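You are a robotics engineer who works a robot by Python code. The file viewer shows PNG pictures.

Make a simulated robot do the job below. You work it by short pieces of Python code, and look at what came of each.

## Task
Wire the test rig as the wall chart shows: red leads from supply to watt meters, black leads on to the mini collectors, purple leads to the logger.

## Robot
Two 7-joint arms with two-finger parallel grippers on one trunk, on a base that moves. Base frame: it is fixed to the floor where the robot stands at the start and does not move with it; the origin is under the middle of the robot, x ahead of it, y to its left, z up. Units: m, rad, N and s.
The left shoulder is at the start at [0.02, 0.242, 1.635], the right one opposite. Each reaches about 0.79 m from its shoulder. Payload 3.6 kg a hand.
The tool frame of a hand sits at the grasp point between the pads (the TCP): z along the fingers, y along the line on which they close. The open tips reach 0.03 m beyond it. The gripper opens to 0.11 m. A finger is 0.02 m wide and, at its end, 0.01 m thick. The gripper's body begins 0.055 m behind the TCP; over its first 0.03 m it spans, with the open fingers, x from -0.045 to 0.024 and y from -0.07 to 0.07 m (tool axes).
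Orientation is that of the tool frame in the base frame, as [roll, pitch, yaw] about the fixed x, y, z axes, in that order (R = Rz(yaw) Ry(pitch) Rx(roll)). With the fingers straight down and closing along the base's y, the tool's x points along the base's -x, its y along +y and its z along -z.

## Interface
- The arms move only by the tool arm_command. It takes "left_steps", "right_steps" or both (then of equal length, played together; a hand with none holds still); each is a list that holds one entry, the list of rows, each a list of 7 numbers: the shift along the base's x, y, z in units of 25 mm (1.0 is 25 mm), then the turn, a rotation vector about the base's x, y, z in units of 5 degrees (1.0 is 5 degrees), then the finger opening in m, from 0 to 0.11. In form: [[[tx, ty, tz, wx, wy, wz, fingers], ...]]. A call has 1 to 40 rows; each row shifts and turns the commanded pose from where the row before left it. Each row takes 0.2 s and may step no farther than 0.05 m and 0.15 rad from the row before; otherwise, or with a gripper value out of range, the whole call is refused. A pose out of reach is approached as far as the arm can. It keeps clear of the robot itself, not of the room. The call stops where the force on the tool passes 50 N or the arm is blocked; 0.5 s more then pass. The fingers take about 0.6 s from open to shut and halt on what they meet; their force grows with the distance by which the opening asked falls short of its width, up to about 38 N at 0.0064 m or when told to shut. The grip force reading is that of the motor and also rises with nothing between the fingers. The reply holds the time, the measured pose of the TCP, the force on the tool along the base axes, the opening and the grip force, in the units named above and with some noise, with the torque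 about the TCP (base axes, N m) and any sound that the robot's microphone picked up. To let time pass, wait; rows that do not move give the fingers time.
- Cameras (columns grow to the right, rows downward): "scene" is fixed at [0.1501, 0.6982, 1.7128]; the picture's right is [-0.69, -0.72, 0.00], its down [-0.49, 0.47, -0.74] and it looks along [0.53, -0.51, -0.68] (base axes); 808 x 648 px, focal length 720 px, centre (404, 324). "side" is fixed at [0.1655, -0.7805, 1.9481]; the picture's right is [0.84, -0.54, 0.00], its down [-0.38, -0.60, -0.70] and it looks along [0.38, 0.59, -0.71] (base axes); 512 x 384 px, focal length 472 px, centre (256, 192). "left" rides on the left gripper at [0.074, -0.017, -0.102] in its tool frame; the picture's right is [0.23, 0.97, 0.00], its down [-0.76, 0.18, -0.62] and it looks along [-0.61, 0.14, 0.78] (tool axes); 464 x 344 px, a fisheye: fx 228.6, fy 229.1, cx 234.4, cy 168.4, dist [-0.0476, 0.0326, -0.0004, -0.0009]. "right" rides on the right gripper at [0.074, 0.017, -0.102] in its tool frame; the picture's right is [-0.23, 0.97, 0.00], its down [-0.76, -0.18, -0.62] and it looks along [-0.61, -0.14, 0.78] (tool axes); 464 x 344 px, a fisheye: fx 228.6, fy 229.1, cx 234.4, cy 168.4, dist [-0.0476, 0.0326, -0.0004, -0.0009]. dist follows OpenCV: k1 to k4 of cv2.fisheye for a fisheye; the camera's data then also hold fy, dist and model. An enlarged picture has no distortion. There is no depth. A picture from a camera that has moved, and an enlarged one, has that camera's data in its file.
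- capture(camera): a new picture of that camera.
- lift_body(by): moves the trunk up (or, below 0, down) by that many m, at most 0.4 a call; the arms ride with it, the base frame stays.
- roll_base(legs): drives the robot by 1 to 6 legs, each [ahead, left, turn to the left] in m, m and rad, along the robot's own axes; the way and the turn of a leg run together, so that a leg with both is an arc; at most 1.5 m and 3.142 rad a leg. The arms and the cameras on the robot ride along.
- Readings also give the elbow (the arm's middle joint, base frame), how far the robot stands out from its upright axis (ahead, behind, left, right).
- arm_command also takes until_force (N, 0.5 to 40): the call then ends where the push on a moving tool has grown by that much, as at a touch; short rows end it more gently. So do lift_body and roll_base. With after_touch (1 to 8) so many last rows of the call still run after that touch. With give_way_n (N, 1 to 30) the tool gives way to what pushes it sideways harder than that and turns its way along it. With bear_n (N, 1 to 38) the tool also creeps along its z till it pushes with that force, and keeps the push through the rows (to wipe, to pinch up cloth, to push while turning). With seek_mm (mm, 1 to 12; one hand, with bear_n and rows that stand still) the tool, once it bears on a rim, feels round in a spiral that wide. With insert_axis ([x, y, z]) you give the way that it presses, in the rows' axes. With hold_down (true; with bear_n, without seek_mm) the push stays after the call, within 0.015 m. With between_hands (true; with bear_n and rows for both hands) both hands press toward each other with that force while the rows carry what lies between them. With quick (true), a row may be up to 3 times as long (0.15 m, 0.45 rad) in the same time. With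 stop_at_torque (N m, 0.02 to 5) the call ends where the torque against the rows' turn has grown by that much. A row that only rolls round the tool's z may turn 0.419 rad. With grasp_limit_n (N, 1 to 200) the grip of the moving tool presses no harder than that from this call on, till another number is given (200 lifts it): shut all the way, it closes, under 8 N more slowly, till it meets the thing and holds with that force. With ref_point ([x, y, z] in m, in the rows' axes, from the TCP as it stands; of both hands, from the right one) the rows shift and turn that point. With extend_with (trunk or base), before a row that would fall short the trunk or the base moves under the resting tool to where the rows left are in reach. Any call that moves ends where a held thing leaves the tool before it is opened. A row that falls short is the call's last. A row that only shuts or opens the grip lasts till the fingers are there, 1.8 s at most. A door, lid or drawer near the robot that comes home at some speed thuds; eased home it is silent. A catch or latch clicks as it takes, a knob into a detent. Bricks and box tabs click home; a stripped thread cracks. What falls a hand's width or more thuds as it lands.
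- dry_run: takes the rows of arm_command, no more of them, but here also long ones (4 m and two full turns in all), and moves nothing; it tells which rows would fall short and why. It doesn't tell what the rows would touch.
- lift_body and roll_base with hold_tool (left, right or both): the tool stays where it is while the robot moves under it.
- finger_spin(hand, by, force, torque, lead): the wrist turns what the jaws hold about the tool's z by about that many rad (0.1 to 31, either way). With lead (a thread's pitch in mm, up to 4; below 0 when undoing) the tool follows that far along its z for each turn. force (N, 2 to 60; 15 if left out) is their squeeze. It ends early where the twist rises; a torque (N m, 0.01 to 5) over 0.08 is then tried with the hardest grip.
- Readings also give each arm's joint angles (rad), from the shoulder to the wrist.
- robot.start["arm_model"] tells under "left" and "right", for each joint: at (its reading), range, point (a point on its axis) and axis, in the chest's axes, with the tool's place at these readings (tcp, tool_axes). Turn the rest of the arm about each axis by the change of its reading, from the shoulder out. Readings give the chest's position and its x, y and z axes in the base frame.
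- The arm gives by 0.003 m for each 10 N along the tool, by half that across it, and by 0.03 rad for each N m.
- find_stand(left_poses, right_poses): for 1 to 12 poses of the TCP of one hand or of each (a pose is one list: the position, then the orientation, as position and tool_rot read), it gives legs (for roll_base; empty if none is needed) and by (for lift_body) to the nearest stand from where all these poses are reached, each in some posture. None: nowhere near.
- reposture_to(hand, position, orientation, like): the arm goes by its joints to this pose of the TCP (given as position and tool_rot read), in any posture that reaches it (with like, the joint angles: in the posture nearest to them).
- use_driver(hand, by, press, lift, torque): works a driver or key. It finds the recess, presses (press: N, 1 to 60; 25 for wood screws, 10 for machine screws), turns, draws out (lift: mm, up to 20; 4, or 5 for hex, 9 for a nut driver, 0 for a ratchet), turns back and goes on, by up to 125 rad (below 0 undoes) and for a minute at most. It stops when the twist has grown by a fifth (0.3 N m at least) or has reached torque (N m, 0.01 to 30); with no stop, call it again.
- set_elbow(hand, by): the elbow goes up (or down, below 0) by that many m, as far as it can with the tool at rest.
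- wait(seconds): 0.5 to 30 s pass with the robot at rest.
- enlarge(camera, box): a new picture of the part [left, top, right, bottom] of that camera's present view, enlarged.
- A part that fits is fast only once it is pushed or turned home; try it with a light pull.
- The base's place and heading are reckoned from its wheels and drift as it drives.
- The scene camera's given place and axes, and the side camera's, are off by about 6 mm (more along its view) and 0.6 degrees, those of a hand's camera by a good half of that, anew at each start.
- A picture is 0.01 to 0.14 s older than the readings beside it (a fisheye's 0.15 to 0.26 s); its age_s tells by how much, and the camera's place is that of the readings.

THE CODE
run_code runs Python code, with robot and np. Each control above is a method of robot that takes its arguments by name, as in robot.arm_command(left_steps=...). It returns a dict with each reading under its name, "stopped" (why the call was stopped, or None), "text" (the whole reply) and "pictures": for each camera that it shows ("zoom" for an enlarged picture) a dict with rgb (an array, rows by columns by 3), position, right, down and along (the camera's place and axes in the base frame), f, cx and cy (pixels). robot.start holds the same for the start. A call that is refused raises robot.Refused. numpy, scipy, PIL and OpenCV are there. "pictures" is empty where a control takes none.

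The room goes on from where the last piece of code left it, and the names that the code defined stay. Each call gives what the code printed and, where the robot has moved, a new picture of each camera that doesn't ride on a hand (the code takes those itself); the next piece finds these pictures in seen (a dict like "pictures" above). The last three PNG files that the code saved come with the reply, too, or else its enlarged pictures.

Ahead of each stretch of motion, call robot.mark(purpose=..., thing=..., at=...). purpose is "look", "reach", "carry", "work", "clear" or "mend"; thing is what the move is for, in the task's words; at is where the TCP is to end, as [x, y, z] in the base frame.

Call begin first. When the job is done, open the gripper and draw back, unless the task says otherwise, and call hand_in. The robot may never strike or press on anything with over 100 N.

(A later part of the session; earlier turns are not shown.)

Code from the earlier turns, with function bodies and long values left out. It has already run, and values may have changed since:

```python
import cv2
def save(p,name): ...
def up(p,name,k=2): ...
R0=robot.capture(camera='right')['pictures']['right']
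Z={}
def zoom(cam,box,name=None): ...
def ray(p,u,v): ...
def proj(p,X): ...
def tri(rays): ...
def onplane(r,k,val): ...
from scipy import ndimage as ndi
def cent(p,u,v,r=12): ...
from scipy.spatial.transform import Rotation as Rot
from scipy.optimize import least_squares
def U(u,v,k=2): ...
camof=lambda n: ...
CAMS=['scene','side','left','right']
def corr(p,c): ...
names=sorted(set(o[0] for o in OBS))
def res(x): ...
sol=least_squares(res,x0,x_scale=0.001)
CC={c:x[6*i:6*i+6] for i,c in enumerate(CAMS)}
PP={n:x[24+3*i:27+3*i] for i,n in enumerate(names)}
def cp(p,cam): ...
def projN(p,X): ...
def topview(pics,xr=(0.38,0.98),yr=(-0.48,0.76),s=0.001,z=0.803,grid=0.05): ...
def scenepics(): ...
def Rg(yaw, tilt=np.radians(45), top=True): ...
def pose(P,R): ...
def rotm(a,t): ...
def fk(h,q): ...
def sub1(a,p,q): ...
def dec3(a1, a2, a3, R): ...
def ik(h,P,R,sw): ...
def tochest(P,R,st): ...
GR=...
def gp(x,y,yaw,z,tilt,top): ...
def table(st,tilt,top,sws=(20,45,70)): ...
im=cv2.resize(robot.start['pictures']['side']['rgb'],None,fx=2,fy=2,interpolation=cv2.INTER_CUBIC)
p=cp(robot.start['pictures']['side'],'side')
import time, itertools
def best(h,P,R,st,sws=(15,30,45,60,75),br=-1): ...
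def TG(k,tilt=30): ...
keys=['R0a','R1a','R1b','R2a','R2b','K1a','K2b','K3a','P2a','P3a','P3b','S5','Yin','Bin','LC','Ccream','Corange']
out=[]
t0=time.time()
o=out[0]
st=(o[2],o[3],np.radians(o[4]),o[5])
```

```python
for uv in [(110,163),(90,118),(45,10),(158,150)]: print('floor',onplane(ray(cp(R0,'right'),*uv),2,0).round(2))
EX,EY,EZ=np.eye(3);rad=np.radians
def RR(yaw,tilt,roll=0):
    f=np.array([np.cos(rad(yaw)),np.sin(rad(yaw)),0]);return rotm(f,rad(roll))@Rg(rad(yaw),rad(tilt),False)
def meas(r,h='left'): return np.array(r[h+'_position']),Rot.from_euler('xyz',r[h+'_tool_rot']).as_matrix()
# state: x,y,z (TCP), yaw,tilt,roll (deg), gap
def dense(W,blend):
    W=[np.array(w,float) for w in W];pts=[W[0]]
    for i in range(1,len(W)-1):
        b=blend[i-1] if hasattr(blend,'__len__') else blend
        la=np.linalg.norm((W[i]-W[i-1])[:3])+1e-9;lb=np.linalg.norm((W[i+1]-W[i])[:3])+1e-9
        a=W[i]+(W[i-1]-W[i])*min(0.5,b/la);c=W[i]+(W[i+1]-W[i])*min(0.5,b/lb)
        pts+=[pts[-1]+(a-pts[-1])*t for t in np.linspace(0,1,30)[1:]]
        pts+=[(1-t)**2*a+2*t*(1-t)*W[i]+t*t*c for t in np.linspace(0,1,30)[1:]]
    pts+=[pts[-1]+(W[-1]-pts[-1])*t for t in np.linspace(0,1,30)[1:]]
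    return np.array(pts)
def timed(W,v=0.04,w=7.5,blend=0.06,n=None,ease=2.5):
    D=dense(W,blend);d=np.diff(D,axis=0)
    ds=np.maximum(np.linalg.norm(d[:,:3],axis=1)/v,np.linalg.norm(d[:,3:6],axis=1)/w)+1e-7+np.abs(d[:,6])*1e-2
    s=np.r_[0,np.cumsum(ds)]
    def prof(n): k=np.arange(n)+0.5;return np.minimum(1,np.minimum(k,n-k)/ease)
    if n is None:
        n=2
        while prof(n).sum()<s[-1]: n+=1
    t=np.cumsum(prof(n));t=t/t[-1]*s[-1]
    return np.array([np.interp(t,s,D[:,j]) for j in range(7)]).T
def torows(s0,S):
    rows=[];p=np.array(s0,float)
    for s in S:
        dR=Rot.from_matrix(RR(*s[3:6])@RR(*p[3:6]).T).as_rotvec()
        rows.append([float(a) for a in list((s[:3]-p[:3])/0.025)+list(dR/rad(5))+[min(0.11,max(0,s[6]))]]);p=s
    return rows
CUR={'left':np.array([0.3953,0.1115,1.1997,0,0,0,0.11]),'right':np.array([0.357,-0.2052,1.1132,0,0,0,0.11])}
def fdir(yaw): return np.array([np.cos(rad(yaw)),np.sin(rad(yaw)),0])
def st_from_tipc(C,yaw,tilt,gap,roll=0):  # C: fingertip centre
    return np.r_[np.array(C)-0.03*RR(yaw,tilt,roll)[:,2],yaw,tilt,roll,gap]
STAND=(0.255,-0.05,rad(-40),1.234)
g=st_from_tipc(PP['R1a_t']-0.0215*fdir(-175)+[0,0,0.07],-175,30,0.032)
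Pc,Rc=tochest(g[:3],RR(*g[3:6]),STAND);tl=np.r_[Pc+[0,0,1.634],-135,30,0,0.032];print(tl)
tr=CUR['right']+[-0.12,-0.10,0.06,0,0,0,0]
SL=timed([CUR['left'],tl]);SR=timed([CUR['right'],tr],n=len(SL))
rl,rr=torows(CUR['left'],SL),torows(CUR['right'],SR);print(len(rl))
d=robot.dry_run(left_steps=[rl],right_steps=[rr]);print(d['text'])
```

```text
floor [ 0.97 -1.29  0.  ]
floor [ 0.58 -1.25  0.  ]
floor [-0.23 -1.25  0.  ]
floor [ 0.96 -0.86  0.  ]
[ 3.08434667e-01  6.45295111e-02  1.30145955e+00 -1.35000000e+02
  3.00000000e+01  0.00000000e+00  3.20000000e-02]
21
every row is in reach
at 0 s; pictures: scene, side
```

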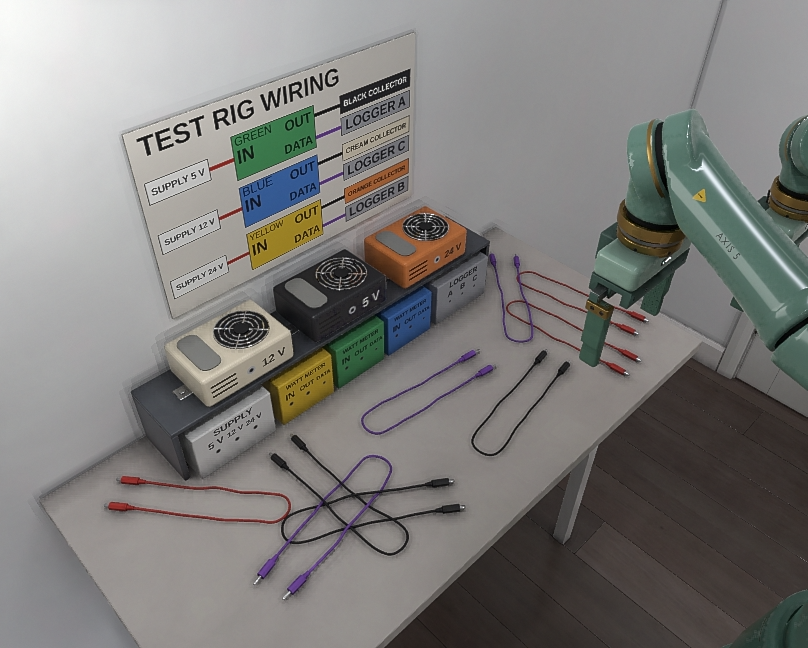

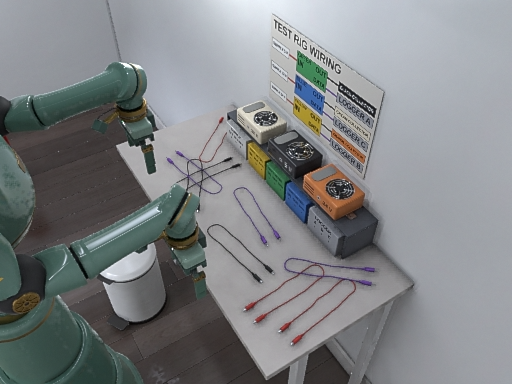

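```python
def short(r,h='left'):
    ks=['stopped','clock']+[h+'_'+k for k in ('position','tool_rot','wrist_force','moment','finger_gap','finger_force','joint angles','elbow')]
    print('; '.join('%s=%s'%(k.replace(h+'_',''),r.get(k)) for k in ks))
    known=set(r.keys())
    for l in r['text'].split('\n'):
        if l.split(':')[0] not in known or 'sound' in l or 'heard' in l: print('  >>',l)
robot.mark(purpose='reach',thing='red lead plug',at=[0.533,-0.199,0.90])
r=robot.arm_command(left_steps=[rl],right_steps=[rr]);print(r['text']);CUR['left']=tl;CUR['right']=tr
r=robot.roll_base(legs=[[0.262,0.041,-0.698]]);print(r['text'])
```

```text
clock: 4.7
left_position: [0.3087, 0.0658, 1.3016]
left_tool_rot: [-3.141, 0.526, 0.783]
left_wrist_force: [0.1, 0.1, 0.4]
left_moment: [0.03, -0.02, 0.03]
left_finger_gap: 0.0319
left_finger_force: 0.0
left_joint angles: [0.478, 0.328, -0.705, 1.848, 2.084, -2.431, -0.396]
left_elbow: [0.1772, 0.3237, 1.3765]
right_position: [0.2359, -0.3042, 1.1718]
right_tool_rot: [3.141, 0.001, -3.141]
right_wrist_force: [-0.2, 0.1, 0.2]
right_moment: [-0.01, 0.02, -0.04]
right_finger_gap: 0.1099
right_finger_force: 0.1
right_joint angles: [-0.314, 0.058, 0.175, 2.086, 0.908, -2.234, 0.672]
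right_elbow: [-0.0484, -0.265, 1.329]
left joints allow a turn about the tool's z of: [2.793, -3.665]
right joints allow a turn about the tool's z of: [0.349, -4.363]
trunk travel left (down, up): [-0.748, 0.015]
robot x, y, heading: [0.0011, -0.0009, 0.001]
stands out: [0.434, 0.285, 0.395, 0.374]
chest position: [-0.0008, 0.0, 1.6343]
chest axes: [[1.0, 0.0, 0.0001], [0.0, 1.0, 0.0], [-0.0001, 0.0, 1.0]]
clock: 8.0
left_position: [0.5317, -0.1871, 1.3022]
left_tool_rot: [3.141, 0.526, 0.113]
left_wrist_force: [-0.5, 0.4, -0.4]
left_moment: [-0.03, -0.03, 0.05]
left_finger_gap: 0.0319
left_finger_force: 0.1
left_joint angles: [0.476, 0.326, -0.705, 1.847, 2.082, -2.431, -0.396]
left_elbow: [0.5924, 0.094, 1.3765]
right_position: [0.2463, -0.4308, 1.1737]
right_tool_rot: [-3.141, 0.001, 2.47]
right_wrist_force: [-0.5, -0.1, 0.4]
right_moment: [0.03, 0.01, 0.03]
right_finger_gap: 0.1099
right_finger_force: 0.0
right_joint angles: [-0.314, 0.058, 0.175, 2.086, 0.908, -2.234, 0.672]
right_elbow: [0.0474, -0.2229, 1.3295]
trunk travel left (down, up): [-0.748, 0.015]
robot x, y, heading: [0.2484, -0.0488, -0.674]
stands out: [0.433, 0.308, 0.395, 0.374]
chest position: [0.2489, -0.0459, 1.6347]
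chest axes: [[0.7834, -0.6216, 0.001], [0.6216, 0.7834, -0.0003], [-0.0006, 0.0009, 1.0]]
at 8 s; pictures: scene, side
```

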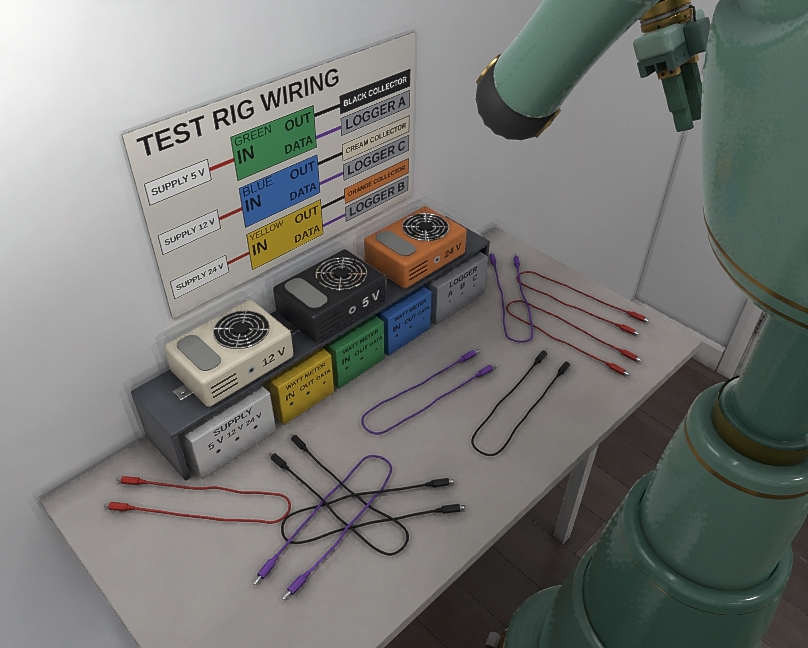

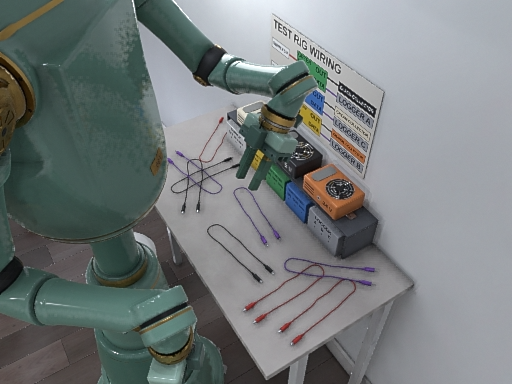

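```python
rH=r
LH=robot.capture(camera='left')['pictures']['left']; up(LH,'a.png')
uv=proj(cp(LH,'left'),[0.56,-0.27,0.805]);print(uv)
p=zoom('left',[uv[0]-45,uv[1]-45,uv[0]+45,uv[1]+45],'lH');up(p,'b.png')
r=robot.lift_body(by=-0.4);print(r['text'])
L1=robot.capture(camera='left')['pictures']['left']; up(L1,'c.png')
```

```text
[302.52343171 -44.289263  ]
Traceback (most recent call last):
  File "code20", line 5, in <module>
    p=zoom('left',[uv[0]-45,uv[1]-45,uv[0]+45,uv[1]+45],'lH');up(p,'b.png')
  File "code4", line 4, in zoom
    p=robot.enlarge(camera=cam,box=[int(b) for b in box])['pictures']['zoom']
      ~~~~~~~~~~~~~^^^^^^^^^^^^^^^^^^^^^^^^^^^^^^^^^^^^^^
Refused: -89 is not a number from 0 to 344
at 8 s; pictures: a.png
```

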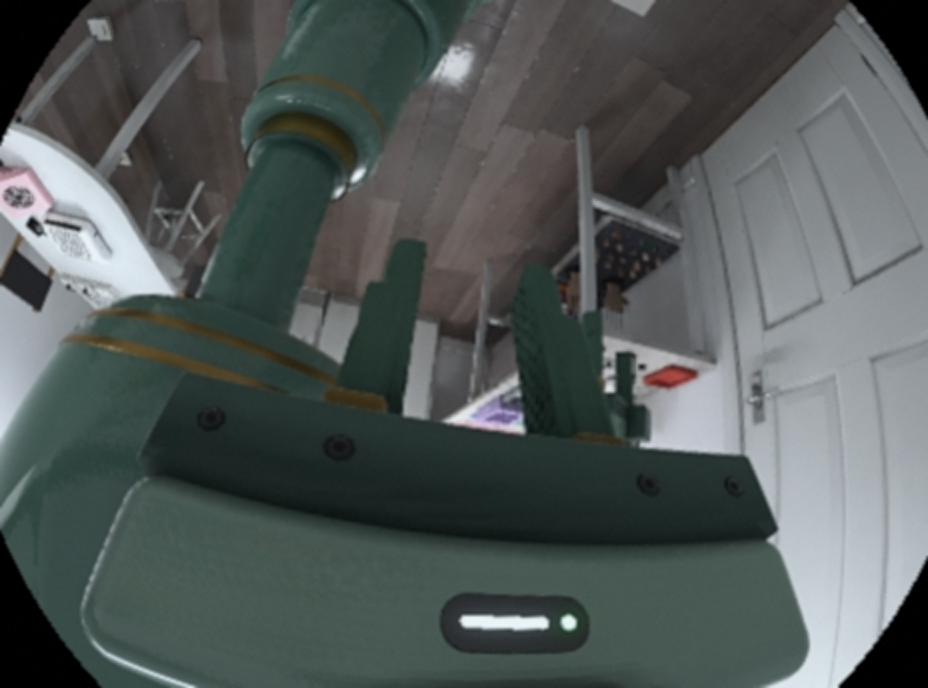

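```python
r=robot.lift_body(by=-0.4);print(r['text'])
L1=robot.capture(camera='left')['pictures']['left']; up(L1,'a.png')
def zat(cam,X,half=40,name=None,base=None):
    b=base if base is not None else robot.capture(camera=cam)['pictures'][cam]
    uv=proj(cp(b,cam),X);H,W=b['rgb'].shape[:2];hx=half;hy=half if cam in('left','right') else half*H/W
    u=np.clip(uv[0],hx,W-hx);v=np.clip(uv[1],hy,H-hy)
    return zoom(cam,[round(u-hx),round(v-hy),round(u+hx),round(v+hy)],name)
p=zat('left',[0.52,-0.2,0.805],45,'l2',L1);up(p,'b.png');print({a:b for a,b in p.items() if a!='rgb'})
```

```text
clock: 13.2
left_position: [0.5348, -0.1873, 0.9034]
left_tool_rot: [3.141, 0.526, 0.115]
left_wrist_force: [0.0, -0.9, 0.0]
left_moment: [0.0, 0.02, 0.0]
left_finger_gap: 0.0319
left_finger_force: 0.1
left_joint angles: [0.909, 0.609, -1.232, 1.995, 1.96, -1.742, -0.583]
left_elbow: [0.6997, 0.1036, 1.0529]
right_position: [0.2478, -0.4326, 0.774]
right_tool_rot: [-3.141, 0.001, 2.47]
right_wrist_force: [0.0, -0.4, -0.5]
right_moment: [0.03, 0.01, 0.0]
right_finger_gap: 0.1099
right_finger_force: 0.1
right_joint angles: [-0.311, -0.063, 0.262, 2.18, 0.824, -2.196, 0.518]
right_elbow: [0.0758, -0.1988, 0.9371]
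trunk travel left (down, up): [-0.348, 0.415]
robot x, y, heading: [0.2482, -0.0488, -0.674]
stands out: [0.43, 0.308, 0.467, 0.374]
chest position: [0.2799, -0.0705, 1.2362]
chest axes: [[0.7791, -0.6178, -0.1067], [0.6213, 0.7836, 0.0], [0.0836, -0.0663, 0.9943]]
{'position': array([ 0.645 , -0.1555,  0.9537]), 'right': array([ 0.3079, -0.9446, -0.1138]), 'down': array([-0.3241, -0.2166,  0.9209]), 'along': array([-0.8945, -0.2466, -0.3729]), 'f': 864.5, 'cx': 110.4, 'cy': 678.1, 'age_s': 0.199}
at 13 s; pictures: scene, side, a.png, b.png
```

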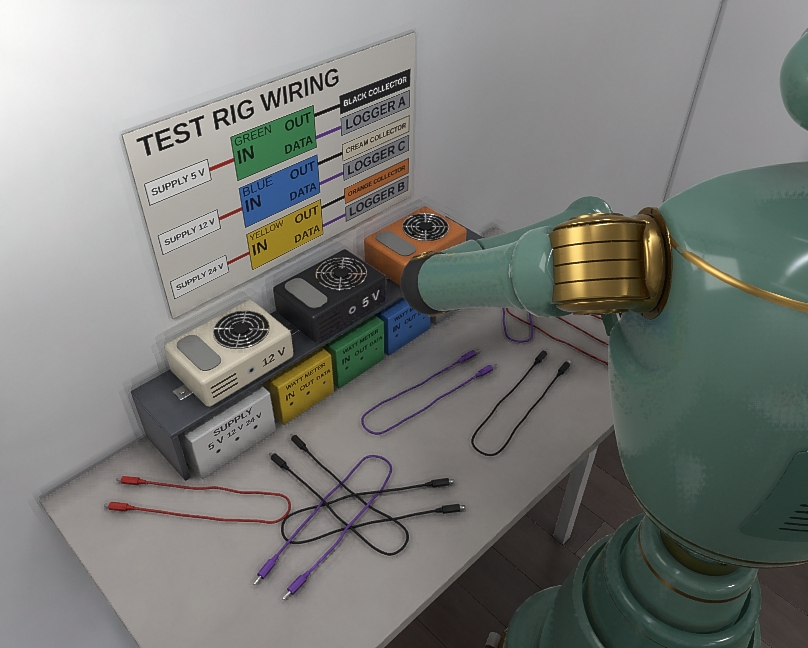

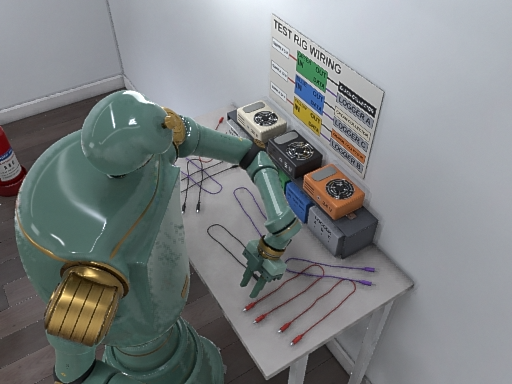

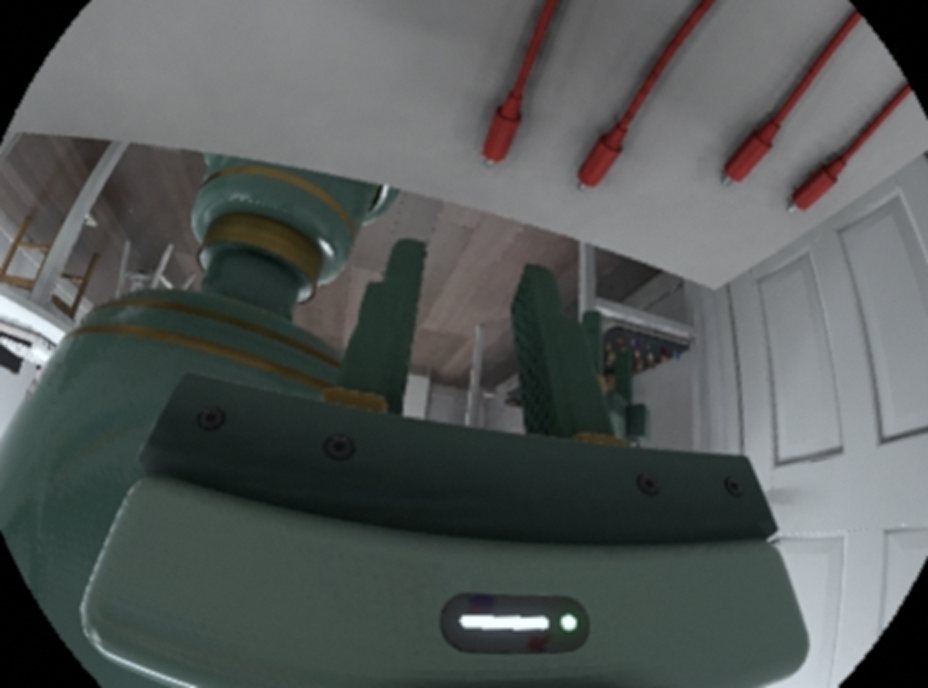

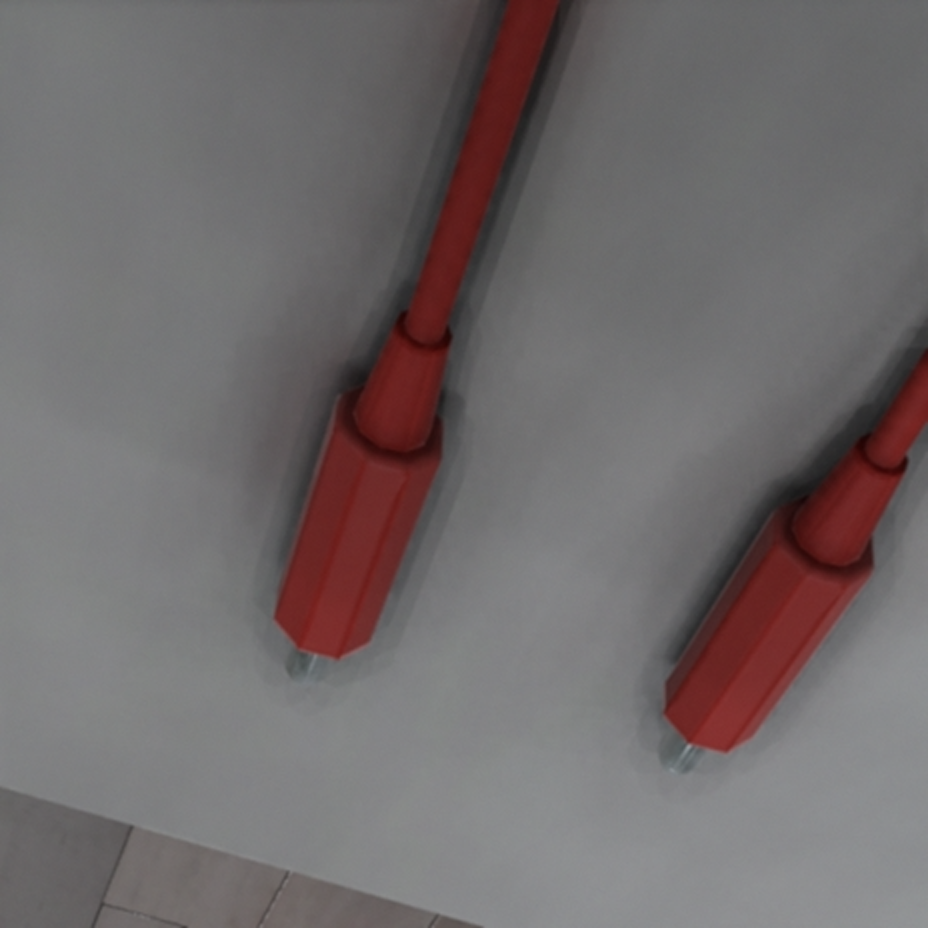

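```python
r1=r
def camR(p):
    Rm=np.array([p['right'],p['down'],p['along']]).T;u,s,vt=np.linalg.svd(Rm);return u@vt
for rr_,p in ((robot.start,robot.start['pictures']['left']),(rH,LH),(r1,L1)):
    P,R=meas(rr_);print(p['position'],(R.T@(p['position']-P)).round(4),np.degrees(Rot.from_matrix(R.T@camR(p)).as_rotvec()).round(2))
DIM=dict(w=0.012,Lb=0.026,Lr=0.010,r1=0.0042,r2=0.0028)
def plugR(yaw,pitch,roll):
    return rotm(EZ,rad(yaw))@rotm(EY,-rad(pitch))@rotm(EX,rad(roll))
def plugparts(F,Rp,dim):
    # F: centre of the body's front face, Rp[:,0]: axis toward the tip
    a=rad(22.5+45*np.arange(8));rb=dim['w']/2/np.cos(np.pi/8)
    ring=lambda x,r,a:np.c_[np.full(len(a),x),r*np.cos(a),r*np.sin(a)]
    c=np.linspace(0,2*np.pi,24,endpoint=False)
    B=np.r_[ring(0,rb,a),ring(-dim['Lb'],rb,a)]
    Rl=np.r_[ring(-dim['Lb'],dim['r1'],c),ring(-dim['Lb']-dim['Lr'],dim['r2'],c)]
    Cb=np.r_[ring(-dim['Lb']-dim['Lr'],0.0024,c),ring(-dim['Lb']-dim['Lr']-0.01,0.0026,c)]
    return [F+V@Rp.T for V in (B,Rl,Cb)],(B,Rl,Cb)
def plugness(rgb,col):
    f=rgb.astype(float);R_,G_,B_=f[...,0],f[...,1],f[...,2]
    if col=='red': m=np.clip((R_-np.maximum(G_,B_))/45,0,1)
    elif col=='purple': m=np.clip((np.minimum(B_,R_+25)-G_-6)/35,0,1)
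    else: m=np.clip((105-f.mean(2))/60,0,1)*np.clip(1-(ndi.gaussian_filter(G_-R_,1)-5)/10,0,1)
    return ndi.gaussian_filter(m,0.7)
def contour(p,F,Rp,dim,step=3):
    W,Lc=plugparts(F,Rp,dim);U_=[projN(p,w) for w in W];H=[cv2.convexHull(u.astype(np.float32),returnPoints=False)[:,0] for u in U_]
    out=[]
    for k in (0,1):
        h=H[k];cen=U_[k].mean(0)
        for i,j in zip(h,np.roll(h,-1)):
            e=U_[k][j]-U_[k][i];l=np.linalg.norm(e)
            if l<step*0.7: continue
            nr=np.array([e[1],-e[0]])/l
            if nr@(U_[k][i]-cen)<0: nr=-nr
            m=max(1,int(l/step))
            for t in (np.arange(m)+0.5)/m:
                q=U_[k][i]+t*e
                if any(cv2.pointPolygonTest(U_[o][H[o]].astype(np.float32),(float(q[0]),float(q[1])),True)>-1.5 for o in range(3) if o!=k): continue
                out.append((k,i,j,t,q,nr))
    return out
def edgefind(M,cs,rng):
    ts=np.arange(-rng,rng+0.01,0.5);Q=np.array([c[4] for c in cs]);N=np.array([c[5] for c in cs])
    X=Q[:,None]+ts[None,:,None]*N[:,None];v=ndi.map_coordinates(M,[X[...,1],X[...,0]],order=1,cval=np.nan,mode='constant')
    tg=[];w=[]
    for row,q,n in zip(v,Q,N):
        cr=np.nonzero((row[:-1]>=0.5)&(row[1:]<0.5))[0]
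        if len(cr)==0: tg.append(q);w.append(0);continue
        tt=ts[cr]+0.5*(row[cr]-0.5)/(row[cr]-row[cr+1]);t=tt[np.argmin(np.abs(tt))];tg.append(q+t*n);w.append(1)
    return np.array(tg),np.array(w,float),N
def fitplug(views,col,par,x0,prior=None,rngs=(20,12,6,4,3,3),occl=None):
    # par(x)->(F,Rp,dim) or list of these
    Ms=[plugness(p['rgb'],col) for p in views];x=np.array(x0,float)
    aslist=lambda a:a if isinstance(a,list) else [a]
    for rng in rngs:
        data=[]
        for p,M in zip(views,Ms):
            for ip,m in enumerate(aslist(par(x))):
                cs=contour(p,*m)
                if not cs: continue
                tg,w,N=edgefind(M,cs,rng)
                if occl is not None: w=w*occl(p,np.array([c[4] for c in cs]),N)
                data.append((p,ip,np.array([c[0] for c in cs]),np.array([c[1] for c in cs]),np.array([c[2] for c in cs]),np.array([c[3] for c in cs]),tg,w,N))
        def f(x):
            ms=aslist(par(x));r=[]
            for p,ip,k,i,j,t,tg,w,N in data:
                W,_=plugparts(*ms[ip]);U_=projN(p,np.r_[W[0],W[1]]);o=k*16
                q=U_[o+i]*(1-t[:,None])+U_[o+j]*t[:,None];r.append(w*((q-tg)*N).sum(1))
            if prior: r.append(prior(x))
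            return np.concatenate(r)
        s=least_squares(f,x,loss='soft_l1' if rng>5 else 'cauchy',f_scale=max(0.7,rng/6));x=s.x
    nw=int(sum(d[7].sum() for d in data));nt=sum(len(d[7]) for d in data)
    return x,(nw,nt,round(float(np.median(np.abs(s.fun[:nt][np.concatenate([d[7] for d in data])>0]))),2)),s
def drawplug(p,ms,k=1,im=None,pin=0.0095):
    if im is None: im=cv2.resize(p['rgb'],None,fx=k,fy=k,interpolation=cv2.INTER_CUBIC)
    for F,Rp,dim in (ms if isinstance(ms,list) else [ms]):
        for c in contour(p,F,Rp,dim): cv2.circle(im,tuple(np.round(((c[4]+0.5)*k-0.5)*16).astype(int)),10,(0,255,0),-1,cv2.LINE_AA,4)
        q=proj(p,F+Rp[:,0]*pin);cv2.drawMarker(im,tuple(np.round((q+0.5)*k-0.5).astype(int)),(0,255,255),cv2.MARKER_CROSS,7,1)
    return im
nm=['R1a','R1b','R2a','R2b'];x0=[]
for n in nm:
    d=PP[n+'_t']-PP[n+'_e'];yaw=np.degrees(np.arctan2(d[1],d[0]));F=PP[n+'_t']-0.0095*fdir(yaw);x0+=[F[0]*1e3,F[1]*1e3,F[2]*1e3,yaw]
x0+=[12,26,10,4.2,2.8]
def par4(x):
    dim=dict(zip(['w','Lb','Lr','r1','r2'],x[16:]/1e3));return [(x[4*i:4*i+3]/1e3,plugR(x[4*i+3],0,0),dim) for i in range(4)]
vs=[cp(Z['scR'],'scene'),cp(Z['rR'],'right'),cp(Z['sdR'],'side')]
x4,info,s=fitplug(vs,'red',par4,x0,rngs=(6,4,3,3));print(x4.round(2),info)
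save(drawplug(vs[0],par4(x4))[100:560,380:720],'a.png')
```

```text
[0.3227 0.0949 1.3017] [ 0.0723 -0.0161 -0.102 ] [-32.42 -25.74  73.67]
[ 0.6455 -0.1559  1.354 ] [ 0.0748 -0.0181 -0.1033] [-32.46 -25.81  73.84]
[ 0.645  -0.1555  0.9537] [ 0.0726 -0.0189 -0.1003] [-32.45 -25.72  73.74]
[ 505.52 -201.03  805.83 -175.01  509.94 -246.78  805.85 -175.52  551.48
 -304.23  806.08 -171.26  558.5  -349.8   806.15 -171.41   11.19   25.69
 -707.05    3.14   17.15] (599, 50670, 0.34)
at 13 s; pictures: a.png
```

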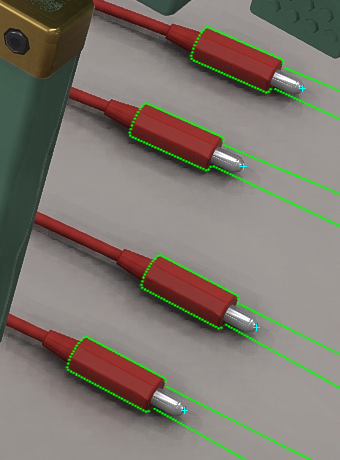

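```python
def plugness(rgb,col):
    f=rgb.astype(float);R_,G_,B_=f[...,0],f[...,1],f[...,2];Y=f.mean(2)
    if col=='red': m=np.clip((R_-G_)/60,-0.1,1.6)
    elif col=='purple': m=np.clip((B_+R_-2*G_)/90,-0.1,1.6)
    else: m=np.clip((130-Y)/90,0,1.2)
    return ndi.gaussian_filter(m,0.8)
def edgefind(M,cs,rng):
    ts=np.arange(-rng-1,rng+1.01,0.5);Q=np.array([c[4] for c in cs]);N=np.array([c[5] for c in cs])
    X=Q[:,None]+ts[None,:,None]*N[:,None];v=ndi.map_coordinates(M,[X[...,1],X[...,0]],order=1,cval=np.nan,mode='constant')
    g=-(v[:,2:]-v[:,:-2]);tt=ts[1:-1];tg=[];w=[]
    for row,vv,q,n in zip(g,v,Q,N):
        if np.isnan(row).any(): tg.append(q);w.append(0);continue
        i=np.argmax(row[1:-1]*np.exp(-0.5*(tt[1:-1]/(rng*1.2))**2))+1
        if row[i]<0.05 or row[i]<row[i-1]*0.9 or row[i]<row[i+1]*0.9: tg.append(q);w.append(0);continue
        a,b=max(0,i-3),min(len(row),i+4);ww=np.clip(row[a:b]-0.5*row[i],0,None);t=(ww*tt[a:b]).sum()/ww.sum()
        tg.append(q+t*n);w.append(1)
    return np.array(tg),np.array(w,float),N
def par4(x):
    dim=dict(zip(['w','Lb','r1','r2'],x[16:]/1e3));dim['Lr']=0.010;return [(x[4*i:4*i+3]/1e3,plugR(x[4*i+3],0,0),dim) for i in range(4)]
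x4,info,s=fitplug(vs,'red',par4,x0[:16]+[12,26,4.2,2.8],rngs=(4,3,3,3));print(x4.round(2),info)
# the same four plugs in the left hand camera
Z['l3']=zat('left',[0.55,-0.33,0.805],50,None,L1)
pv=[cp(Z['l2'],'left'),cp(Z['l3'],'left')]
print([onplane(ray(pv[0],*U(*uv)),2,0.8058).round(4) for uv in [(427,325),(884,451)]])
def parL(x):
    out=[];Rz=rotm(EZ,rad(x[3]));c=np.array([0.52,-0.25,0])
    dim=dict(zip(['w','Lb','r1','r2'],x[4:8]/1e3));dim['Lr']=0.010
    for F,Rp,_ in par4(x4): out.append((Rz@(F-c)+c+x[:3]/1e3,Rz@Rp,dim))
    return out
e=onplane(ray(pv[0],*U(427,325)),2,0.8058)-PP['R1a_e']
xl,info,s=fitplug(pv,'red',parL,[e[0]*1e3,e[1]*1e3,0,0,12,26,4.2,2.8],rngs=(20,14,8,5,3,3));print(xl.round(2),info)
save(np.hstack([drawplug(p,parL(xl)) for p in pv]),'a.png')
```

```text
[ 505.58 -201.2   805.55 -175.05  509.98 -246.85  805.64 -175.39  552.18
 -304.29  805.82 -171.15  559.18 -349.84  805.91 -171.19   10.8    24.85
    3.79    2.61] (727, 774, 0.35)
[array([ 0.5417, -0.1893,  0.8058]), array([ 0.5467, -0.2346,  0.8058])]
[-0.39  8.05 -1.14  1.04 10.84 25.46  3.84  2.76] (440, 941, 0.14)
at 13 s; pictures: a.png
```

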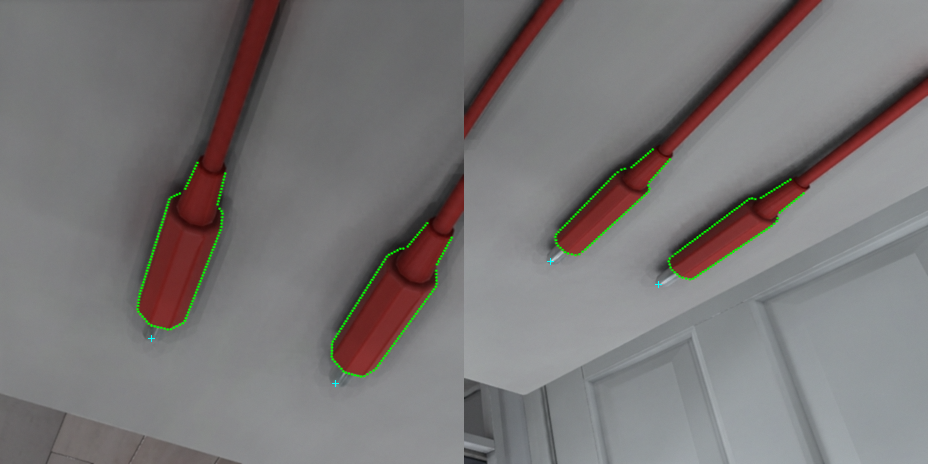

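```python
DIM=dict(w=0.0110,Lb=0.0255,Lr=0.010,r1=0.00385,r2=0.0027)
Rtc=Rot.from_rotvec(np.radians([[-32.42,-25.74,73.67],[-32.46,-25.81,73.84],[-32.45,-25.72,73.74]])).mean().as_matrix();ttc=np.array([0.074,-0.017,-0.102])
print(Rtc.round(3))
def toolof(p):
    R=camR(p)@Rtc.T;return p['position']-R@ttc,R
def fingerpts(gap):
    return {s:np.array([[0.01,s*gap/2,0.0],[0.01,s*gap/2,0.03],[-0.01,s*gap/2,0.03],[-0.01,s*gap/2,0.0],[-0.01,s*gap/2,0.03],[-0.01,s*(gap/2+0.01),0.03],[0.01,s*(gap/2+0.01),0.03],[0.01,s*gap/2,0.03],[0.01,s*(gap/2+0.01),0.03],[0.01,s*(gap/2+0.01),0.0]]) for s in (1,-1)}
def drawfing(p,gap,k=2,c=None,gain=1.8):
    P,R=toolof(p);q=corr(p,c if c is not None else CC['left']);im=cv2.resize(np.clip(p['rgb']*gain,0,255).astype(np.uint8),None,fx=k,fy=k,interpolation=cv2.INTER_CUBIC)
    for s,V in fingerpts(gap).items():
        uv=(projN(q,P+V@R.T)+0.5)*k-0.5;cv2.polylines(im,[np.round(uv*16).astype(np.int32)],False,(255,255,0),1,cv2.LINE_AA,4)
    return im
p=zoom('left',[175,100,295,220],'lF');save(drawfing(p,0.032,c=np.zeros(6)),'a.png')
save(drawfing(Z['lP'],0.11,c=np.zeros(6)),'b.png')
for i,n in enumerate(nm):
    F,Rp,_=parL(xl)[i];y0=np.degrees(np.arctan2(Rp[1,0],Rp[0,0]))
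    x,info,s=fitplug([pv[i//2]],'red',lambda x:(x[:3]/1e3,plugR(x[3],0,0),DIM),list(F*1e3)+[y0],rngs=(10,6,4,3));print(n,x.round(2),info)
```

```text
[[ 0.228 -0.762 -0.606]
 [ 0.974  0.178  0.141]
 [ 0.    -0.622  0.783]]
R1a [ 502.5  -194.    802.47 -173.86] (119, 119, 0.44)
R1b [ 509.01 -239.43  803.75 -174.25] (122, 122, 0.08)
R2a [ 551.86 -296.75  803.45 -170.41] (95, 95, 0.11)
R2b [ 559.61 -343.26  803.02 -170.3 ] (103, 103, 0.07)
at 13 s; pictures: a.png, b.png
```

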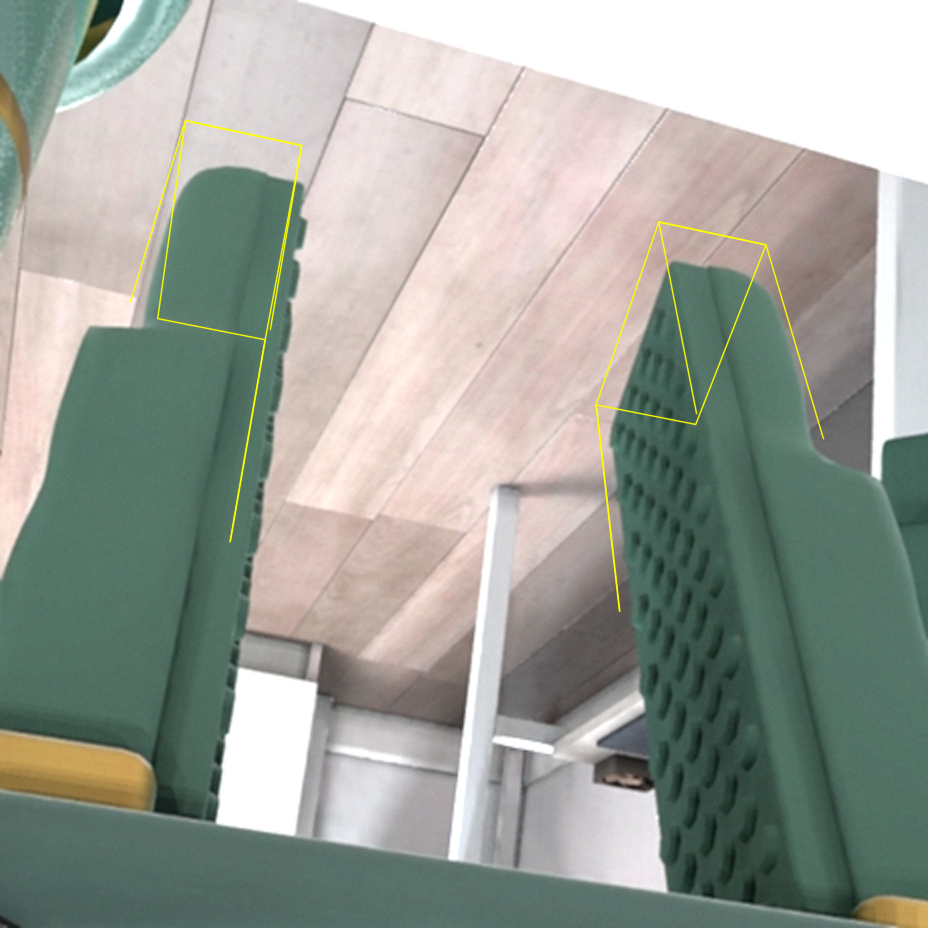

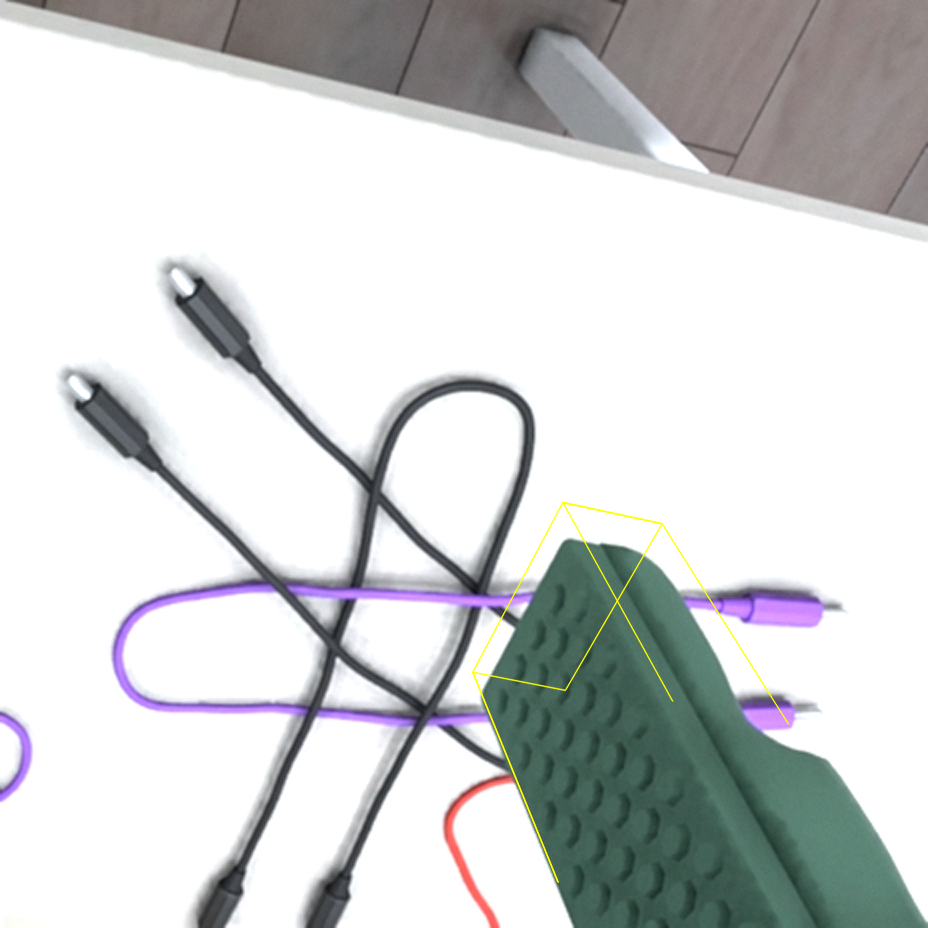

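```python
def crop(p,box,k=4,gain=1.8):
    im=np.clip(p['rgb'][box[1]:box[3],box[0]:box[2]]*gain,0,255).astype(np.uint8);im=cv2.resize(im,None,fx=k,fy=k,interpolation=cv2.INTER_CUBIC)
    for g in range((box[0]//10+1)*10,box[2],10):
        u=int((g-box[0]+0.5)*k);cv2.line(im,(u,0),(u,5),(255,0,0),1)
        if g%20==0: cv2.putText(im,str(g),(u-10,16),0,0.35,(255,0,0),1)
    for g in range((box[1]//10+1)*10,box[3],10):
        v=int((g-box[1]+0.5)*k);cv2.line(im,(0,v),(5,v),(255,0,0),1)
        if g%20==0: cv2.putText(im,str(g),(7,v+4),0,0.35,(255,0,0),1)
    return im
save(np.hstack([crop(Z['l1'],(40,20,120,120),6),crop(Z['l1'],(384,90,464,190),6)]),'a.png')
Rtr=np.diag([1,-1,1])@Rtc@np.diag([-1,1,1]);ttr=np.array([0.074,0.017,-0.102])
p=zoom('right',[290,85,400,195],'rF');R=camR(p)@Rtr.T;P=p['position']-R@ttr
im=cv2.resize(np.clip(p['rgb']*1.8,0,255).astype(np.uint8),None,fx=1.5,fy=1.5,interpolation=cv2.INTER_CUBIC)
for s,V in fingerpts(0.11).items():
    uv=(projN(p,P+V@R.T)+0.5)*1.5-0.5;cv2.polylines(im,[np.round(uv*16).astype(np.int32)],False,(255,255,0),1,cv2.LINE_AA,4)
save(im,'b.png')
```

```text
at 13 s; pictures: a.png, b.png
```

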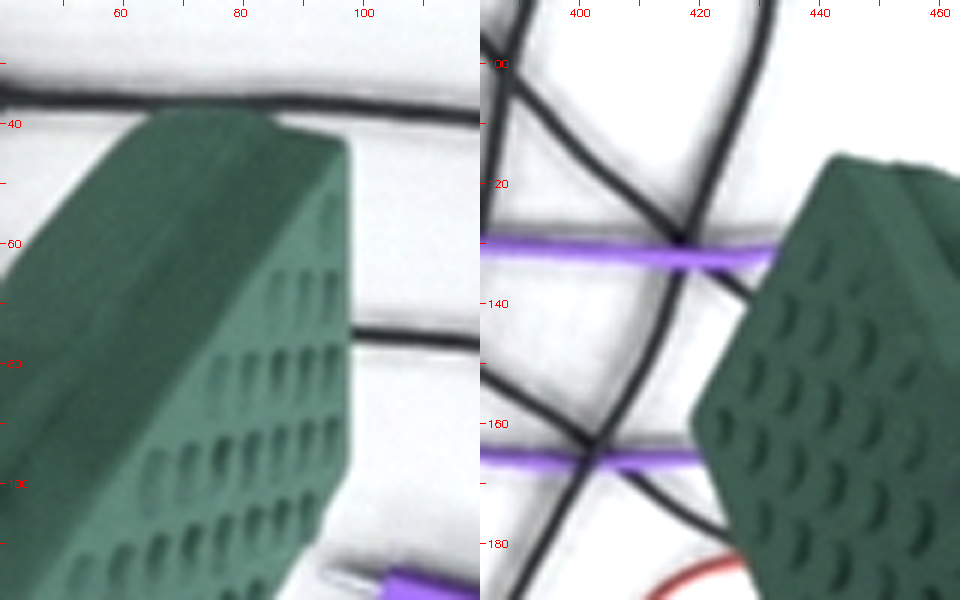

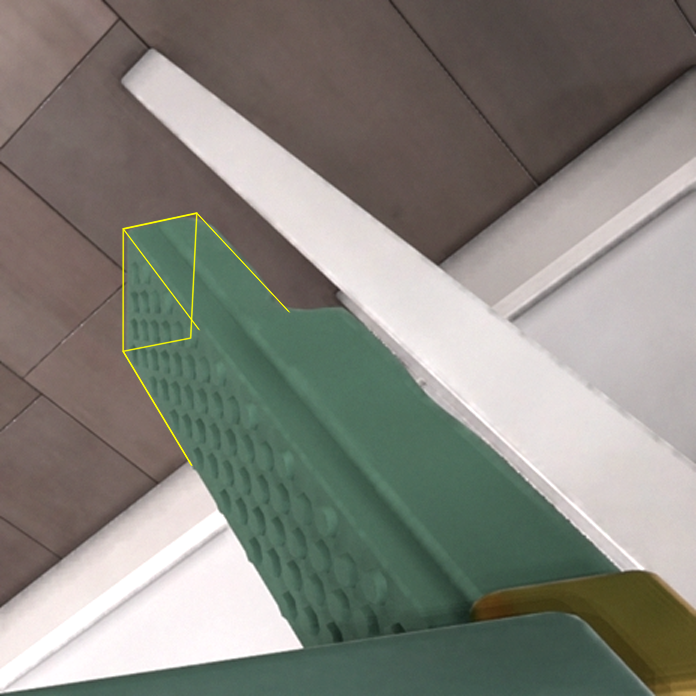

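```python
FO=[('lF',0.0319,(1,1),U(669,260)),('lF',0.0319,(-1,1),U(609,436)),('lF',0.0319,(1,-1),U(303,182)),('lP',0.11,(1,1),U(567,537)),('lP',0.11,(-1,1),U(480,694)),('l1',0.11,(1,-1),np.array([97.8,42.3])),('l1',0.11,(-1,-1),np.array([98,97.5]))]
def resF(c):
    r=[]
    for n,g,(sx,sy),uv in FO:
        P,R=toolof(Z[n]);r+=list((proj(corr(Z[n],c),P+R@[0.01*sx,sy*g/2,0.03])-uv)/(Z[n]['f']/0.16*0.0003))
    return np.array(r)
sol=least_squares(lambda x:np.r_[res(x),resF(x[12:18])],sol.x,x_scale=0.001)
x=sol.x;CC={c:x[6*i:6*i+6].copy() for i,c in enumerate(CAMS)};PP={n:x[24+3*i:27+3*i].copy() for i,n in enumerate(names)}
print(sol.cost,resF(CC['left']).round(1))
for c in CAMS: print(c,np.degrees(CC[c][:3]).round(2),(CC[c][3:]*1000).round(1))
for n in ['S5','LC','Ccream','R1a_t','R2b_t']: print(n,PP[n].round(4))
pv=[cp(Z['l2'],'left'),cp(Z['l3'],'left')]
init={'R1a':[503.5,-194,803.5,-174],'R1b':[509,-239.4,803.7,-174.2],'R2a':[551.9,-296.7,803.4,-170.4],'R2b':[559.6,-343.3,803,-170.3]}
PL={}
for i,n in enumerate(nm):
    x0_=np.array(init[n]);old=corr(Z['l2'],np.r_[np.radians([0.06,-0.07,0.11]),np.array([-1.8,-0.9,-2.2])/1e3]);x0_[:3]+=(pv[0]['position']-old['position'])*1e3
    x,info,s=fitplug([pv[i//2]],'red',lambda x:(x[:3]/1e3,plugR(x[3],0,x[4]),DIM),list(x0_)+[0],rngs=(10,6,4,3,3));print(n,x.round(2),info);PL[n]=x
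print(toolof(L1))
```

```text
38.09729135011079 [-1.  -1.5 -1.8 -0.4  2.9 -0.3  0.5 -1.2 -0.5  1.9  0.  -0.8 -0.3  2.3]
scene [ 0.21  0.66 -0.39] [ 0.1  0.  -4.9]
side [-0.15  0.13 -0.49] [-2.2 -2.7 -2.5]
left [-0.01 -0.08  0.08] [-0.6 -2.9 -0.9]
right [ 0.23  0.24 -0.06] [ 1.7 -1.3  6. ]
S5 [0.8222 0.425  0.8381]
LC [ 0.8231 -0.1539  0.8381]
Ccream [0.8413 0.3361 0.9363]
R1a_t [ 0.4963 -0.2014  0.8034]
R2b_t [ 0.5497 -0.3512  0.8035]
R1a [ 503.49 -194.64  801.56 -173.75    5.18] (118, 118, 0.18)
R1b [ 5.0871e+02 -2.4040e+02  8.0144e+02 -1.7420e+02  3.6000e-01] (122, 122, 0.08)
R2a [ 551.77 -297.4   801.41 -170.31   -1.22] (93, 93, 0.07)
R2b [ 559.62 -343.55  801.15 -170.18    1.13] (103, 103, 0.06)
(array([ 0.53254368, -0.18572739,  0.9026228 ]), array([[ 8.59198974e-01,  1.15529822e-01, -4.98427510e-01],
       [ 9.96065735e-02, -9.93303803e-01, -5.85327760e-02],
       [-5.01852222e-01,  6.44644650e-04, -8.64953138e-01]]))
at 13 s; pictures: none, as the robot has not moved
```

```python
R00=RR(0,0)
def state_of(P,R,gap):
    a=Rot.from_matrix(R@R00.T).as_euler('ZXY',degrees=True);yaw=a[0]-360 if a[0]>140 else a[0]
    return np.r_[P,yaw,-a[2],a[1],gap]
LAST={}
def look():
    p=robot.capture(camera='left')['pictures']['left'];LAST['p']=p;CUR['left']=state_of(*toolof(p),CUR['left'][6]);return p
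def play(S,hold=0,quiet=False,**kw):
    rows=torows(CUR['left'],S)
    for i in range(hold): rows.append([0,0,0,0,0,0,rows[-1][6]])
    assert len(rows)<=40,len(rows)
    r=robot.arm_command(left_steps=[rows],**kw);CUR['left']=np.array(S[-1]);LAST['r']=r;goal=CUR['left'].copy()
    look()
    if not quiet: short(r);print('   rows',len(rows),'off goal mm/deg',((CUR['left']-goal)[:6]*[1e3,1e3,1e3,1,1,1]).round(2))
    return r
def mark(purpose,thing,s): robot.mark(purpose=purpose,thing=thing,at=[round(float(a),4) for a in s[:3]])
look();print(CUR['left'])
x=PL['R1a'];F=x[:3]/1e3;yaw=x[3]
G=st_from_tipc(F-0.0115*fdir(yaw)+[0,0,0.0005],yaw,30,0.030)
mark('reach','red lead plug',G)
A=G+[0,0,0.004,0,0,0,0]
r=play(timed([CUR['left'],G+[0,0,0.025,0,0,0,0],A],v=0.02,blend=0.02))
r=play([CUR['left']+(G-CUR['left'])*np.r_[1,1,0,1,1,1,1]+[0,0,-0.0007*(i+1),0,0,0,0] for i in range(10)],until_force=2.5)
print(CUR['left'],G)
p=zoom('left',[185,85,285,185],'g');save(drawplug(cp(p,'left'),(F,plugR(yaw,0,0),DIM),im=drawfing(p,0.03,k=1),k=1),'a.png')
```

```text
[ 5.32543677e-01 -1.85727394e-01  9.02622803e-01 -1.73365813e+02
  3.01226248e+01  3.69354203e-02  3.20000000e-02]
stopped=None; clock=14.7; position=[0.5299, -0.1929, 0.8321]; tool_rot=[-3.137, 0.528, 0.114]; wrist_force=[0.5, 0.3, 0.2]; moment=[0.02, 0.01, -0.01]; finger_gap=0.03; finger_force=0.1; joint angles=[0.78, 0.548, -1.243, 1.822, 1.803, -1.656, -0.761]; elbow=[0.6763, 0.1023, 1.0203]
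   rows 6 off goal mm/deg [ 0.45 -0.69 -0.08  0.26  0.21 -0.11]
stopped=stopped in row 4 (left hand): the force on the tool changed by as much as was asked; the commanded pose now lies on the row's line, as far along as the tool got; clock=16.1; position=[0.5301, -0.1924, 0.8309]; tool_rot=[3.138, 0.52, 0.104]; wrist_force=[-0.2, -0.3, 1.6]; moment=[0.02, 0.03, -0.02]; finger_gap=0.03; finger_force=0.3; joint angles=[0.777, 0.546, -1.244, 1.824, 1.794, -1.655, -0.77]; elbow=[0.6769, 0.1046, 1.0192]
   rows 10 off goal mm/deg [ 0.06  0.69  6.35 -0.3  -0.1   0.17]
[ 5.29899635e-01 -1.91071544e-01  8.31314007e-01 -1.74052563e+02
  2.99000967e+01  1.65061544e-01  3.00000000e-02] [ 5.29835360e-01 -1.91760588e-01  8.28035845e-01 -1.73752910e+02
  3.00000000e+01  0.00000000e+00  3.00000000e-02]
at 16 s; pictures: scene, side, a.png
```

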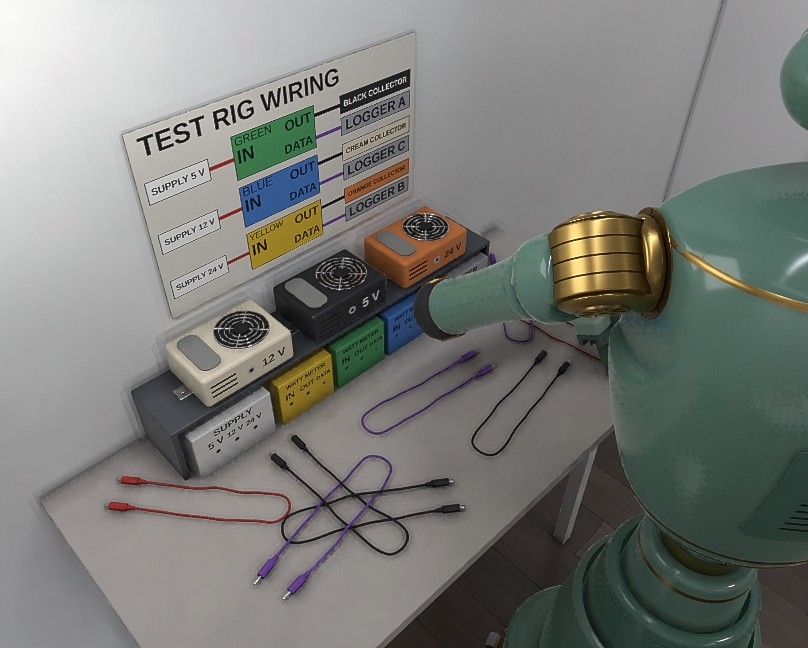

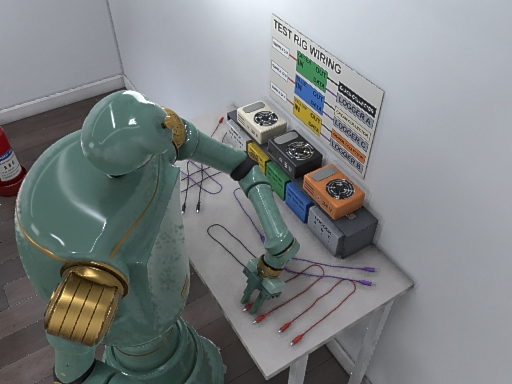

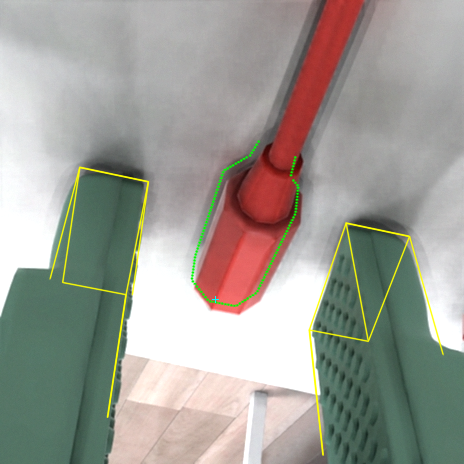

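```python
vs=[cp(Z['l2'],'left'),cp(Z['g'],'left')]
def parD(x):
    dim=dict(zip(['w','Lb','r1','r2'],x[5:9]/1e3));dim['Lr']=0.010;return (x[:3]/1e3,plugR(x[3],0,x[4]),dim)
xx,info,s=fitplug(vs,'red',parD,[507,-193.8,805.3,-173.8,0,10.8,25,3.8,2.65],rngs=(14,10,6,4,3,3));print(xx.round(2),info)
save(np.hstack([drawplug(v,parD(xx)) for v in vs]),'a.png')
P,R=toolof(Z['g']);C=P+0.03*R[:,2];f=fdir(xx[3]);d=xx[:3]/1e3-C;print('front ahead of tip centre',d@f,'left',d@np.cross(EZ,f),'up',d[2])
```

```text
[ 508.68 -193.99  805.89 -174.11   -0.82   10.67   24.67    3.96    2.72] (193, 248, 0.31)
front ahead of tip centre 0.006452016620624698 left 0.0006319223303984049 up 0.0005852223318515426
at 16 s; pictures: a.png
```

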